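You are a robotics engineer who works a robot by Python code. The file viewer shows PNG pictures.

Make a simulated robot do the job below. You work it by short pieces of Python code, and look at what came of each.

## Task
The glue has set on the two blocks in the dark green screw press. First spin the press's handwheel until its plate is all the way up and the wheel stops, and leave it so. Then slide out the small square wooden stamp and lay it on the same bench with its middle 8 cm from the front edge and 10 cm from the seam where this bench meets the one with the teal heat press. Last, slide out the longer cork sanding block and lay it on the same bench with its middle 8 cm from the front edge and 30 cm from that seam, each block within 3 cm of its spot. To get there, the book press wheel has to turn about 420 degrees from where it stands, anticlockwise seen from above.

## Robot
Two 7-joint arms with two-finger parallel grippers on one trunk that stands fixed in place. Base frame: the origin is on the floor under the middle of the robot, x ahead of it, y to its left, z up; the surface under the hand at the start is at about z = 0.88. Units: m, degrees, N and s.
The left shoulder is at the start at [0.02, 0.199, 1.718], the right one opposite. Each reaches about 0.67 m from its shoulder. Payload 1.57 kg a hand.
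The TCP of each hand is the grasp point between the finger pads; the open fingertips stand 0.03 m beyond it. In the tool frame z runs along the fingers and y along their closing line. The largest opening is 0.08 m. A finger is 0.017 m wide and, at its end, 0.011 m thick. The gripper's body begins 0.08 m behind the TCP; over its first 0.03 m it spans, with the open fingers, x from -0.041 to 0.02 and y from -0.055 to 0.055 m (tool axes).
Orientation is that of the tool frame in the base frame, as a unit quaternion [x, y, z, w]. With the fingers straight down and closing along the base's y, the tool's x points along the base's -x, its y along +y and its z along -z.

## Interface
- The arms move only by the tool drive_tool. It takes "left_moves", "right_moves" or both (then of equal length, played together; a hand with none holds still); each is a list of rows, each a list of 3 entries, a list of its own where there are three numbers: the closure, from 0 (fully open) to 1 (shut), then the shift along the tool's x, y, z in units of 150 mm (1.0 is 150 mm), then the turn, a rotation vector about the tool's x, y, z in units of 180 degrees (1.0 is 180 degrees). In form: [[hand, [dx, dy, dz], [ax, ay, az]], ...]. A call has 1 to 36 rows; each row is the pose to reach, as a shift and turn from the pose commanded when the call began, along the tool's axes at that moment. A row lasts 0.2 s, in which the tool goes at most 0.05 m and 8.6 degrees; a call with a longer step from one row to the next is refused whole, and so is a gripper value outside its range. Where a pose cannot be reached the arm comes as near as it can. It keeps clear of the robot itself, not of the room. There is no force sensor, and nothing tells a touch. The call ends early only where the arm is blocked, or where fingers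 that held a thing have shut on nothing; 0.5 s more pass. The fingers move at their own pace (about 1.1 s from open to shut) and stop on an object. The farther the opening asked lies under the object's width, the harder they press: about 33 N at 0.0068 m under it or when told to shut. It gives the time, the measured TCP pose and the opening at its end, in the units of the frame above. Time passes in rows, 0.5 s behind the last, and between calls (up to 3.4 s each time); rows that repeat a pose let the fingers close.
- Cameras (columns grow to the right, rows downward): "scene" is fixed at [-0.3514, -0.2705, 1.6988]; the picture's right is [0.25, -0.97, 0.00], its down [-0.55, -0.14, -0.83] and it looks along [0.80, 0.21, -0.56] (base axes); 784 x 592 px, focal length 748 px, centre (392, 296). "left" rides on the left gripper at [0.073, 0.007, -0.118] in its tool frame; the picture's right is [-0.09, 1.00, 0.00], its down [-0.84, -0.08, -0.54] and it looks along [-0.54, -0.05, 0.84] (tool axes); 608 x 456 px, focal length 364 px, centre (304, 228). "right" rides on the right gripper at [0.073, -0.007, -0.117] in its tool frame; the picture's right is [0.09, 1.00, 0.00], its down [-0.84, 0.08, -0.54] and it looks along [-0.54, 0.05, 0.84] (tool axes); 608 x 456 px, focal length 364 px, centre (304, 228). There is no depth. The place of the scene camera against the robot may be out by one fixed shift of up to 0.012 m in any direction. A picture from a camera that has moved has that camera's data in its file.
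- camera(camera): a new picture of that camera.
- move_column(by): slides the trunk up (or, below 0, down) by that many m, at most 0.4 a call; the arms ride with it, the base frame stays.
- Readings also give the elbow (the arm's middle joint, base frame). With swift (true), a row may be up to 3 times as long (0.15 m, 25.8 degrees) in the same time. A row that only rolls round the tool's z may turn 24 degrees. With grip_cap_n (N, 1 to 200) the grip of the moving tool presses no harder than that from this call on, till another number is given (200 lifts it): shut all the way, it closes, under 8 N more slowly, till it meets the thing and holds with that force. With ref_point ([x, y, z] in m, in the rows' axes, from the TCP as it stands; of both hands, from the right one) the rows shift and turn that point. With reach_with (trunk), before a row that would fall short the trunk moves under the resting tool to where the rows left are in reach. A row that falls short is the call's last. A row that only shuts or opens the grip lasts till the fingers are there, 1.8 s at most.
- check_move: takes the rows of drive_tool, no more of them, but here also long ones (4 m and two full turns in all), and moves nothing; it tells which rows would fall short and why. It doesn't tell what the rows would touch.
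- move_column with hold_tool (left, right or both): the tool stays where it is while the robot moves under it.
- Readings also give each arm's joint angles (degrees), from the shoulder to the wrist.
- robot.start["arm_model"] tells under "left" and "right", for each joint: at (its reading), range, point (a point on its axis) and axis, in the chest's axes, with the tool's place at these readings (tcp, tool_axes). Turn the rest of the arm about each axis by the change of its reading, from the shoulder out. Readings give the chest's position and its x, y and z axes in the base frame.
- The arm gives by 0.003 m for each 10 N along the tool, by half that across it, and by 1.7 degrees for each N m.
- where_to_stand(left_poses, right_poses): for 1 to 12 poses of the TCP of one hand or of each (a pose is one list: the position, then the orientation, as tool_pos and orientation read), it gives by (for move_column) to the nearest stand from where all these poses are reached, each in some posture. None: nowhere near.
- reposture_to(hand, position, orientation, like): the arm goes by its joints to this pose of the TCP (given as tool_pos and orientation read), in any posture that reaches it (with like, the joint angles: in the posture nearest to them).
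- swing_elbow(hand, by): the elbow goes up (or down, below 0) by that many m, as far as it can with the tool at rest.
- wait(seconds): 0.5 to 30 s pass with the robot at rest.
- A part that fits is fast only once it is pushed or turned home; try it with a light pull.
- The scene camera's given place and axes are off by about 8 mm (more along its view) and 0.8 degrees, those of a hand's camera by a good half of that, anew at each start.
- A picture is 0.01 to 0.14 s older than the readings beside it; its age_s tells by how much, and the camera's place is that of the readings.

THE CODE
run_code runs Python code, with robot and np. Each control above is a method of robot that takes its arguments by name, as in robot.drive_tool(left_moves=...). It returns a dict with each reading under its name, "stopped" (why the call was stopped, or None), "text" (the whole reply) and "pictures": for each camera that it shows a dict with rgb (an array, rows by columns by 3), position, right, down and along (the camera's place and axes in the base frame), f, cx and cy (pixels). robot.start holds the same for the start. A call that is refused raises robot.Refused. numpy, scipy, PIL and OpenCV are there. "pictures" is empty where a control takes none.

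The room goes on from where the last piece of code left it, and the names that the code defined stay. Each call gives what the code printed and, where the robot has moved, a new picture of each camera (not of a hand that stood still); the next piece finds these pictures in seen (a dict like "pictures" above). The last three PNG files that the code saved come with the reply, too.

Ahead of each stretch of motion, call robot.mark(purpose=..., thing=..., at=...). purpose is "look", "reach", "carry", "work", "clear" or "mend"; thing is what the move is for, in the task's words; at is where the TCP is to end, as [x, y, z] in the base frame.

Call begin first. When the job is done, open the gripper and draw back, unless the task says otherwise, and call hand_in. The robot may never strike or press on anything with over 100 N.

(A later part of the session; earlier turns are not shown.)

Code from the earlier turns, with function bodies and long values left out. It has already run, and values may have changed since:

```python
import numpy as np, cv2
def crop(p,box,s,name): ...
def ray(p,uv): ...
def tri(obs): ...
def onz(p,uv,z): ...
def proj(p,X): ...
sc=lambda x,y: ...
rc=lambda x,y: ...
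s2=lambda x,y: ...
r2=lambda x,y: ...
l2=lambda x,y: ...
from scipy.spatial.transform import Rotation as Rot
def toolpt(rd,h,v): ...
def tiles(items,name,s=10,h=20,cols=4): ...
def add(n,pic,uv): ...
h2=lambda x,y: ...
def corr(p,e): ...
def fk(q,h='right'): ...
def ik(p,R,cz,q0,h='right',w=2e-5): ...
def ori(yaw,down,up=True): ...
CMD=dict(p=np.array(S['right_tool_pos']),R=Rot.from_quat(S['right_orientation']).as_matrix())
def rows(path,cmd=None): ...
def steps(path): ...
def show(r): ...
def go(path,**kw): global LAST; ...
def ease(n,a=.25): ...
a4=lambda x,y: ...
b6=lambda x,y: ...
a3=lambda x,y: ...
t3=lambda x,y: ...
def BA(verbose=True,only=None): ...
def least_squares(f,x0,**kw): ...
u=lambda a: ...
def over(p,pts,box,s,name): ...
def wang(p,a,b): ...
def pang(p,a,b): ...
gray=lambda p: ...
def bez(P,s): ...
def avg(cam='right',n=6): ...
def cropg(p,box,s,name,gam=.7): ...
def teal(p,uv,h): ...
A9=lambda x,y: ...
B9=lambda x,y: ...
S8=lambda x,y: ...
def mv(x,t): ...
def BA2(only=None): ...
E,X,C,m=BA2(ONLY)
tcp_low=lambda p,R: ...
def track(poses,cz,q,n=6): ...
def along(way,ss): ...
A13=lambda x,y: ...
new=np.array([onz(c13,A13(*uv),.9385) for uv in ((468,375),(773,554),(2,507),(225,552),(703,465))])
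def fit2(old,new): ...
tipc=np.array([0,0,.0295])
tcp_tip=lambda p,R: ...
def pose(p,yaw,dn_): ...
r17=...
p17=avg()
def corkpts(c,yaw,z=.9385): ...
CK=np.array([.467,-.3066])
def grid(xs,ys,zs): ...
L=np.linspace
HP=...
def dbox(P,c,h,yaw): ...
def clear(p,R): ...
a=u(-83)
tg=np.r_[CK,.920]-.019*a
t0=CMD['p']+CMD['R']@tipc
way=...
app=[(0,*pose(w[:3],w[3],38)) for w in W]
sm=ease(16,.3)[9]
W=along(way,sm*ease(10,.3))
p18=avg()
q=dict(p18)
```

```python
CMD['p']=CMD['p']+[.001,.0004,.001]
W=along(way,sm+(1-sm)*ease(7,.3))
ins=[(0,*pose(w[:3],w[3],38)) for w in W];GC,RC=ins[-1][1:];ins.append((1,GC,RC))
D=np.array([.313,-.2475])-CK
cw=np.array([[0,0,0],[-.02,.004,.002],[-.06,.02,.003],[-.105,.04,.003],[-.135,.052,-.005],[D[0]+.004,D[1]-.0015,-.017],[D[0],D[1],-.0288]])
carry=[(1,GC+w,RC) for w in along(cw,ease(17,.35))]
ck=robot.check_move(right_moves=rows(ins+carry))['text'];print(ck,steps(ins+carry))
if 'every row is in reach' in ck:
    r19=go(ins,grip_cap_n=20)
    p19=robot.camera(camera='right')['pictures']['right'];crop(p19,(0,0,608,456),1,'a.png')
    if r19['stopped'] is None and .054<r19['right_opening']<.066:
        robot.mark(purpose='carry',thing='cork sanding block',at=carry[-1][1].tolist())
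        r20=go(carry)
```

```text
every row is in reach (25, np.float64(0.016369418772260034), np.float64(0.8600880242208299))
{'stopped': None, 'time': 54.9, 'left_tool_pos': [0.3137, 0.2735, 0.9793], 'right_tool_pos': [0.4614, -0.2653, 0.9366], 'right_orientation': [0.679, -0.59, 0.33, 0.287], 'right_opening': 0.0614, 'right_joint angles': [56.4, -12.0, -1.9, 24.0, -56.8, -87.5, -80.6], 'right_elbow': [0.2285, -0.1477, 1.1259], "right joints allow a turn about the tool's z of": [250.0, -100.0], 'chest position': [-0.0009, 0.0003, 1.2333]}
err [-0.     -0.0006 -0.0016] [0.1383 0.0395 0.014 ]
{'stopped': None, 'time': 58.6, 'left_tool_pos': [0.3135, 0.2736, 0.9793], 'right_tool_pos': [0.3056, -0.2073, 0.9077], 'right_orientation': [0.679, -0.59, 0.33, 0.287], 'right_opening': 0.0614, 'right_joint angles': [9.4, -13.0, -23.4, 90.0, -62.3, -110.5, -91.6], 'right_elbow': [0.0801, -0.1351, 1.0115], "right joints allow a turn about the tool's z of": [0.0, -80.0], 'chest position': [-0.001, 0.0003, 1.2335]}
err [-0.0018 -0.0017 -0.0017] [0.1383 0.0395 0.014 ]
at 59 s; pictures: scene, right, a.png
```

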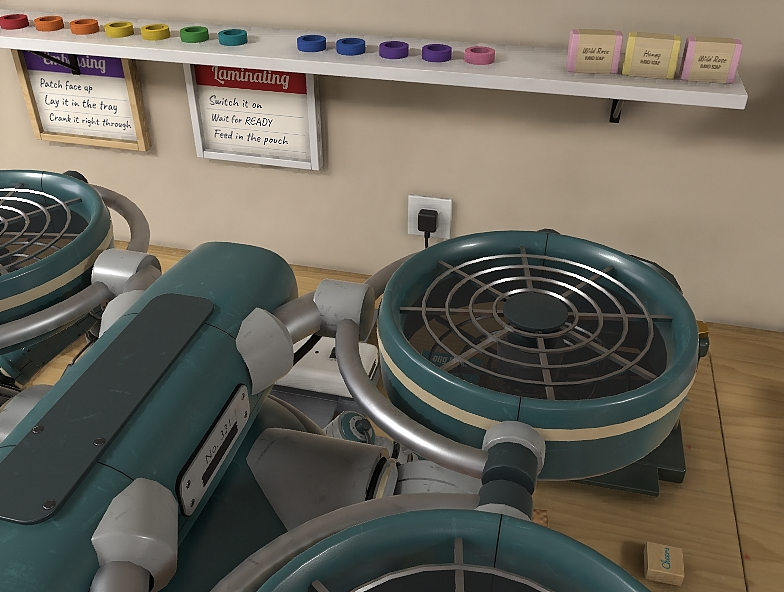

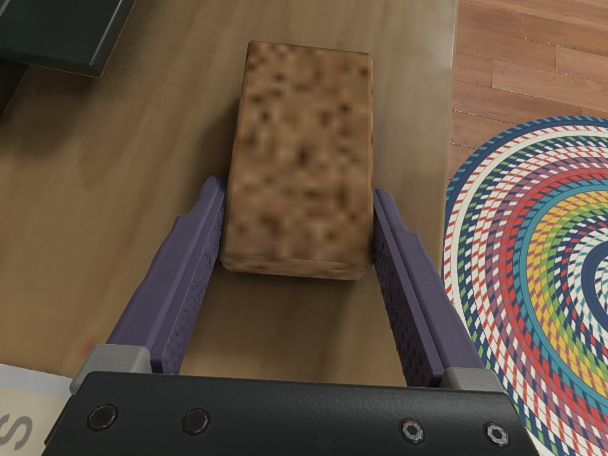

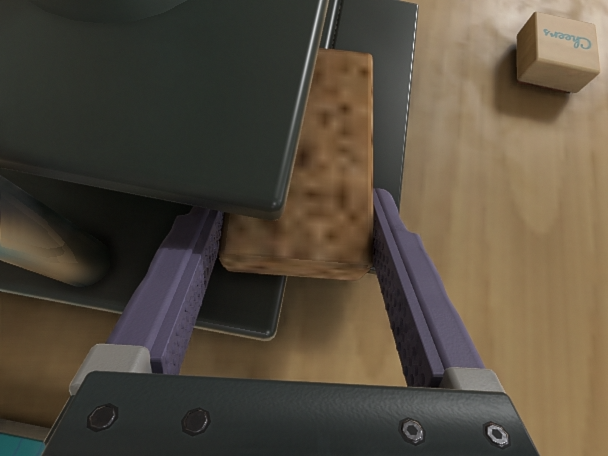

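```python
c20=corr(seen['right'],E['right'])
ck_=np.array([onz(c20,uv,.909) for uv in ((249,40),(373,53),(373,266),(219,256))]);cc=ck_.mean(0);print(ck_,cc)
print('edge',[onz(c20,uv,.878) for uv in ((458,0),(444,270))])
if np.linalg.norm(cc[:2]-[.313,-.2475])<.012:
    p0=CMD['p']+[0,0,-.0007]
    robot.mark(purpose='clear',thing='cork sanding block',at=(p0+[0,0,.18]).tolist())
    r21=go([(1,p0,RC),(0,p0,RC)])
    if r21['right_opening']>.075:
        r22=robot.move_column(by=.18);show(r22)
```

```text
[[ 0.349  -0.299   0.909 ]
 [ 0.2879 -0.3078  0.909 ]
 [ 0.2736 -0.1996  0.909 ]
 [ 0.3339 -0.1906  0.909 ]] [ 0.3111 -0.2493  0.909 ]
edge [array([ 0.234 , -0.4013,  0.878 ]), array([ 0.2314, -0.2142,  0.878 ])]
{'stopped': None, 'time': 59.4, 'left_tool_pos': [0.3136, 0.2735, 0.9793], 'right_tool_pos': [0.3062, -0.2069, 0.9081], 'right_orientation': [0.679, -0.59, 0.33, 0.287], 'right_opening': 0.0802, 'right_joint angles': [10.0, -12.0, -24.4, 89.4, -60.8, -111.3, -90.7], 'right_elbow': [0.0844, -0.1382, 1.0132], "right joints allow a turn about the tool's z of": [10.0, -80.0], 'chest position': [-0.0006, 0.0008, 1.235]}
err [-0.0012 -0.0013 -0.0006] [0.1383 0.0395 0.014 ]
{'stopped': None, 'time': 62.2, 'left_tool_pos': [0.3121, 0.274, 1.1581], 'right_tool_pos': [0.306, -0.2063, 1.084], 'right_orientation': [0.679, -0.59, 0.329, 0.288], 'right_opening': 0.0802, 'right_joint angles': [10.0, -11.8, -24.7, 89.5, -60.4, -111.6, -90.5], 'right_elbow': [0.0837, -0.1366, 1.1904], 'chest position': [-0.0005, 0.0002, 1.4132]}
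at 62 s; pictures: scene, right, left
```

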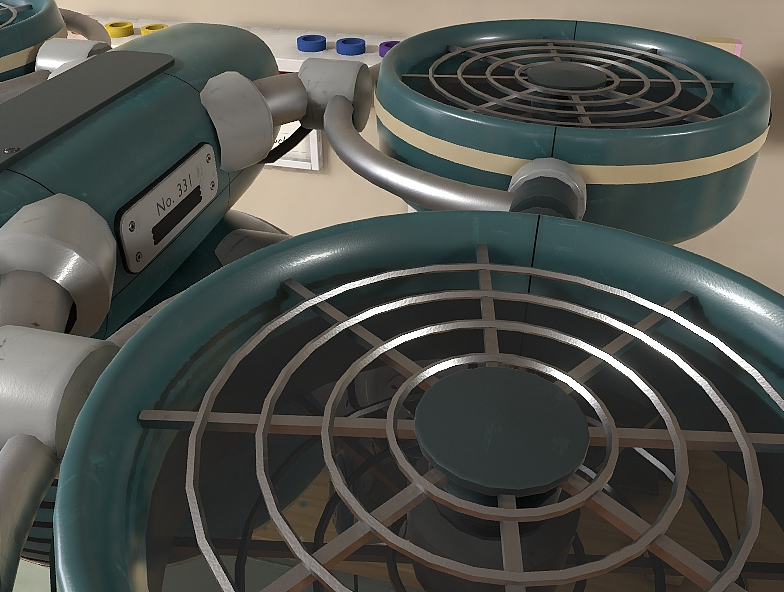

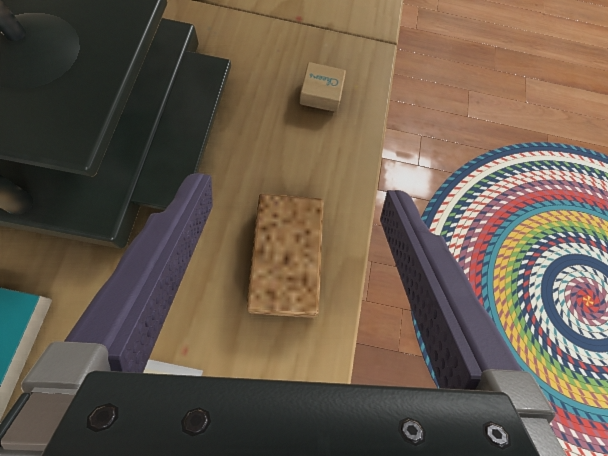

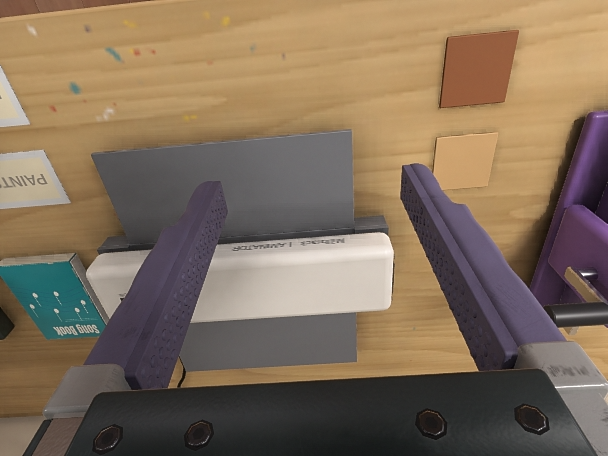

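```python
pf=avg();cf=corr(pf,E['right'])
s_=np.mean([onz(cf,uv,.905) for uv in ((309,62),(346,70),(340,101),(301,93))],0)
k_=np.mean([onz(cf,uv,.909) for uv in ((260,194),(324,199),(319,316),(248,311))],0)
ed=[onz(cf,uv,.878) for uv in ((397,44),(351,380))];se=[onz(cf,uv,.88) for uv in ((195,1),(396,43))]
ex=np.mean([e[0] for e in ed]);sy=np.mean([e[1] for e in se]);print(ed,se)
print('stamp',s_[0]-ex,s_[1]-sy,'cork',k_[0]-ex,k_[1]-sy)
q=dict(pf);q['rgb']=255*(pf['rgb']/255)**.7
over(q,{'up':[.469,-.259,.973],'down':[.469,-.259,.953],'lipFR':[.4173,-.4424,.9085],'baseFL':[.4653,-.2236,.9037]},(0,0,420,400),3,'a.png');
```

```text
[array([ 0.2358, -0.5496,  0.878 ]), array([ 0.2343, -0.151 ,  0.878 ])] [array([ 0.4935, -0.5451,  0.88  ]), array([ 0.2376, -0.5486,  0.88  ])]
stamp 0.07971899679744845 0.10261759961245509 cork 0.07799909195115365 0.3006120995848819
at 62 s; pictures: a.png
```

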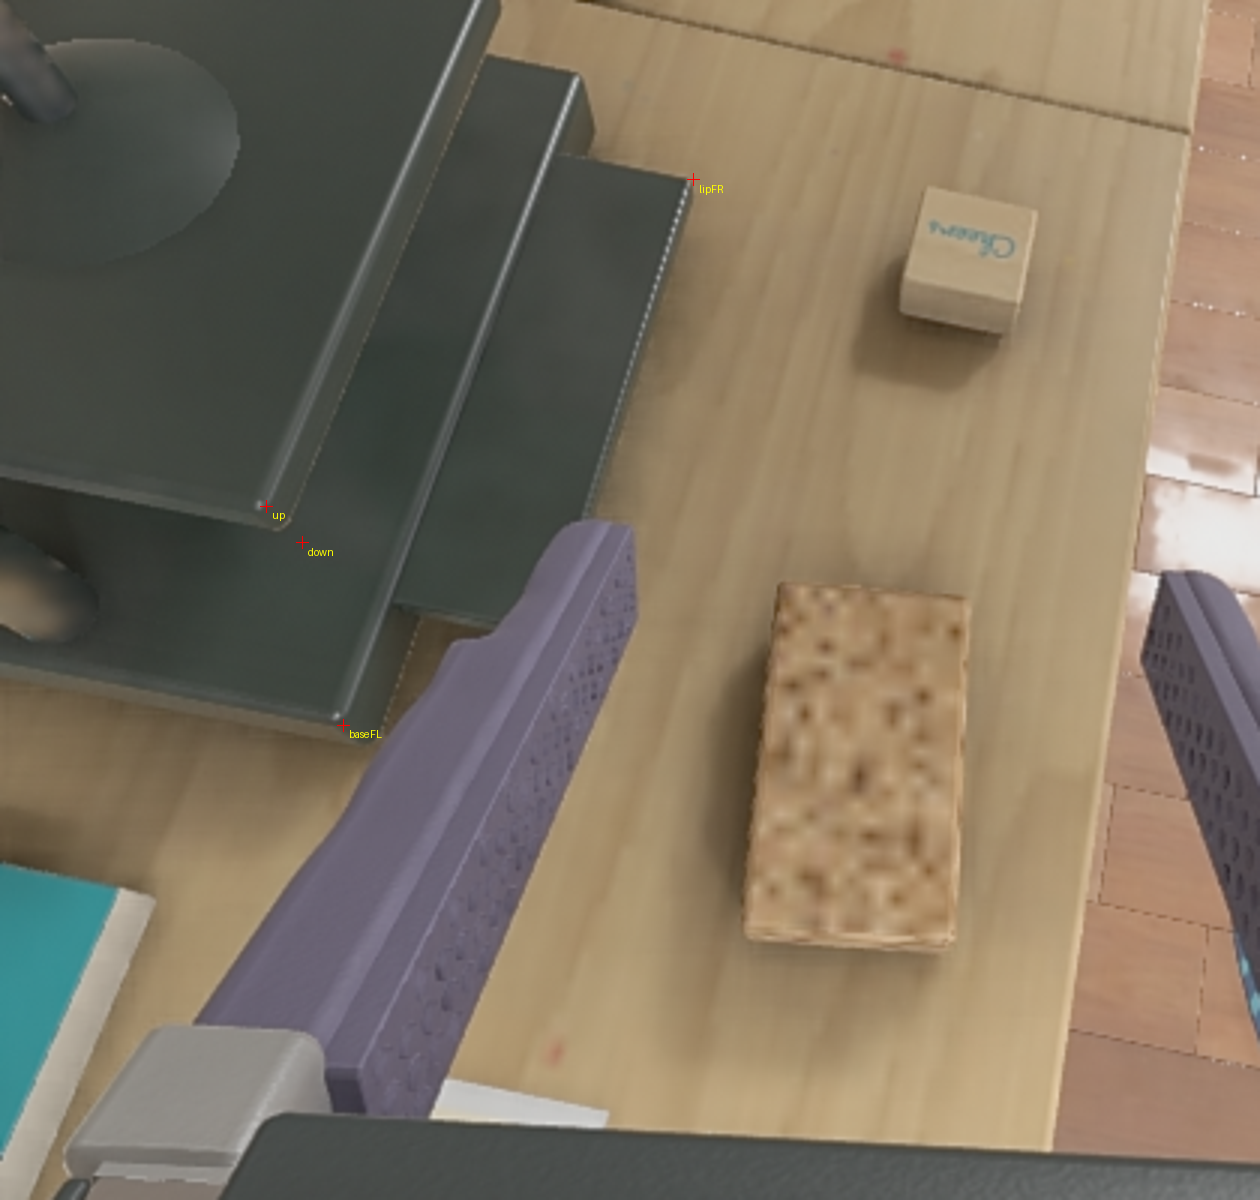

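Request:
hand_in()

```text
Handed in.
```

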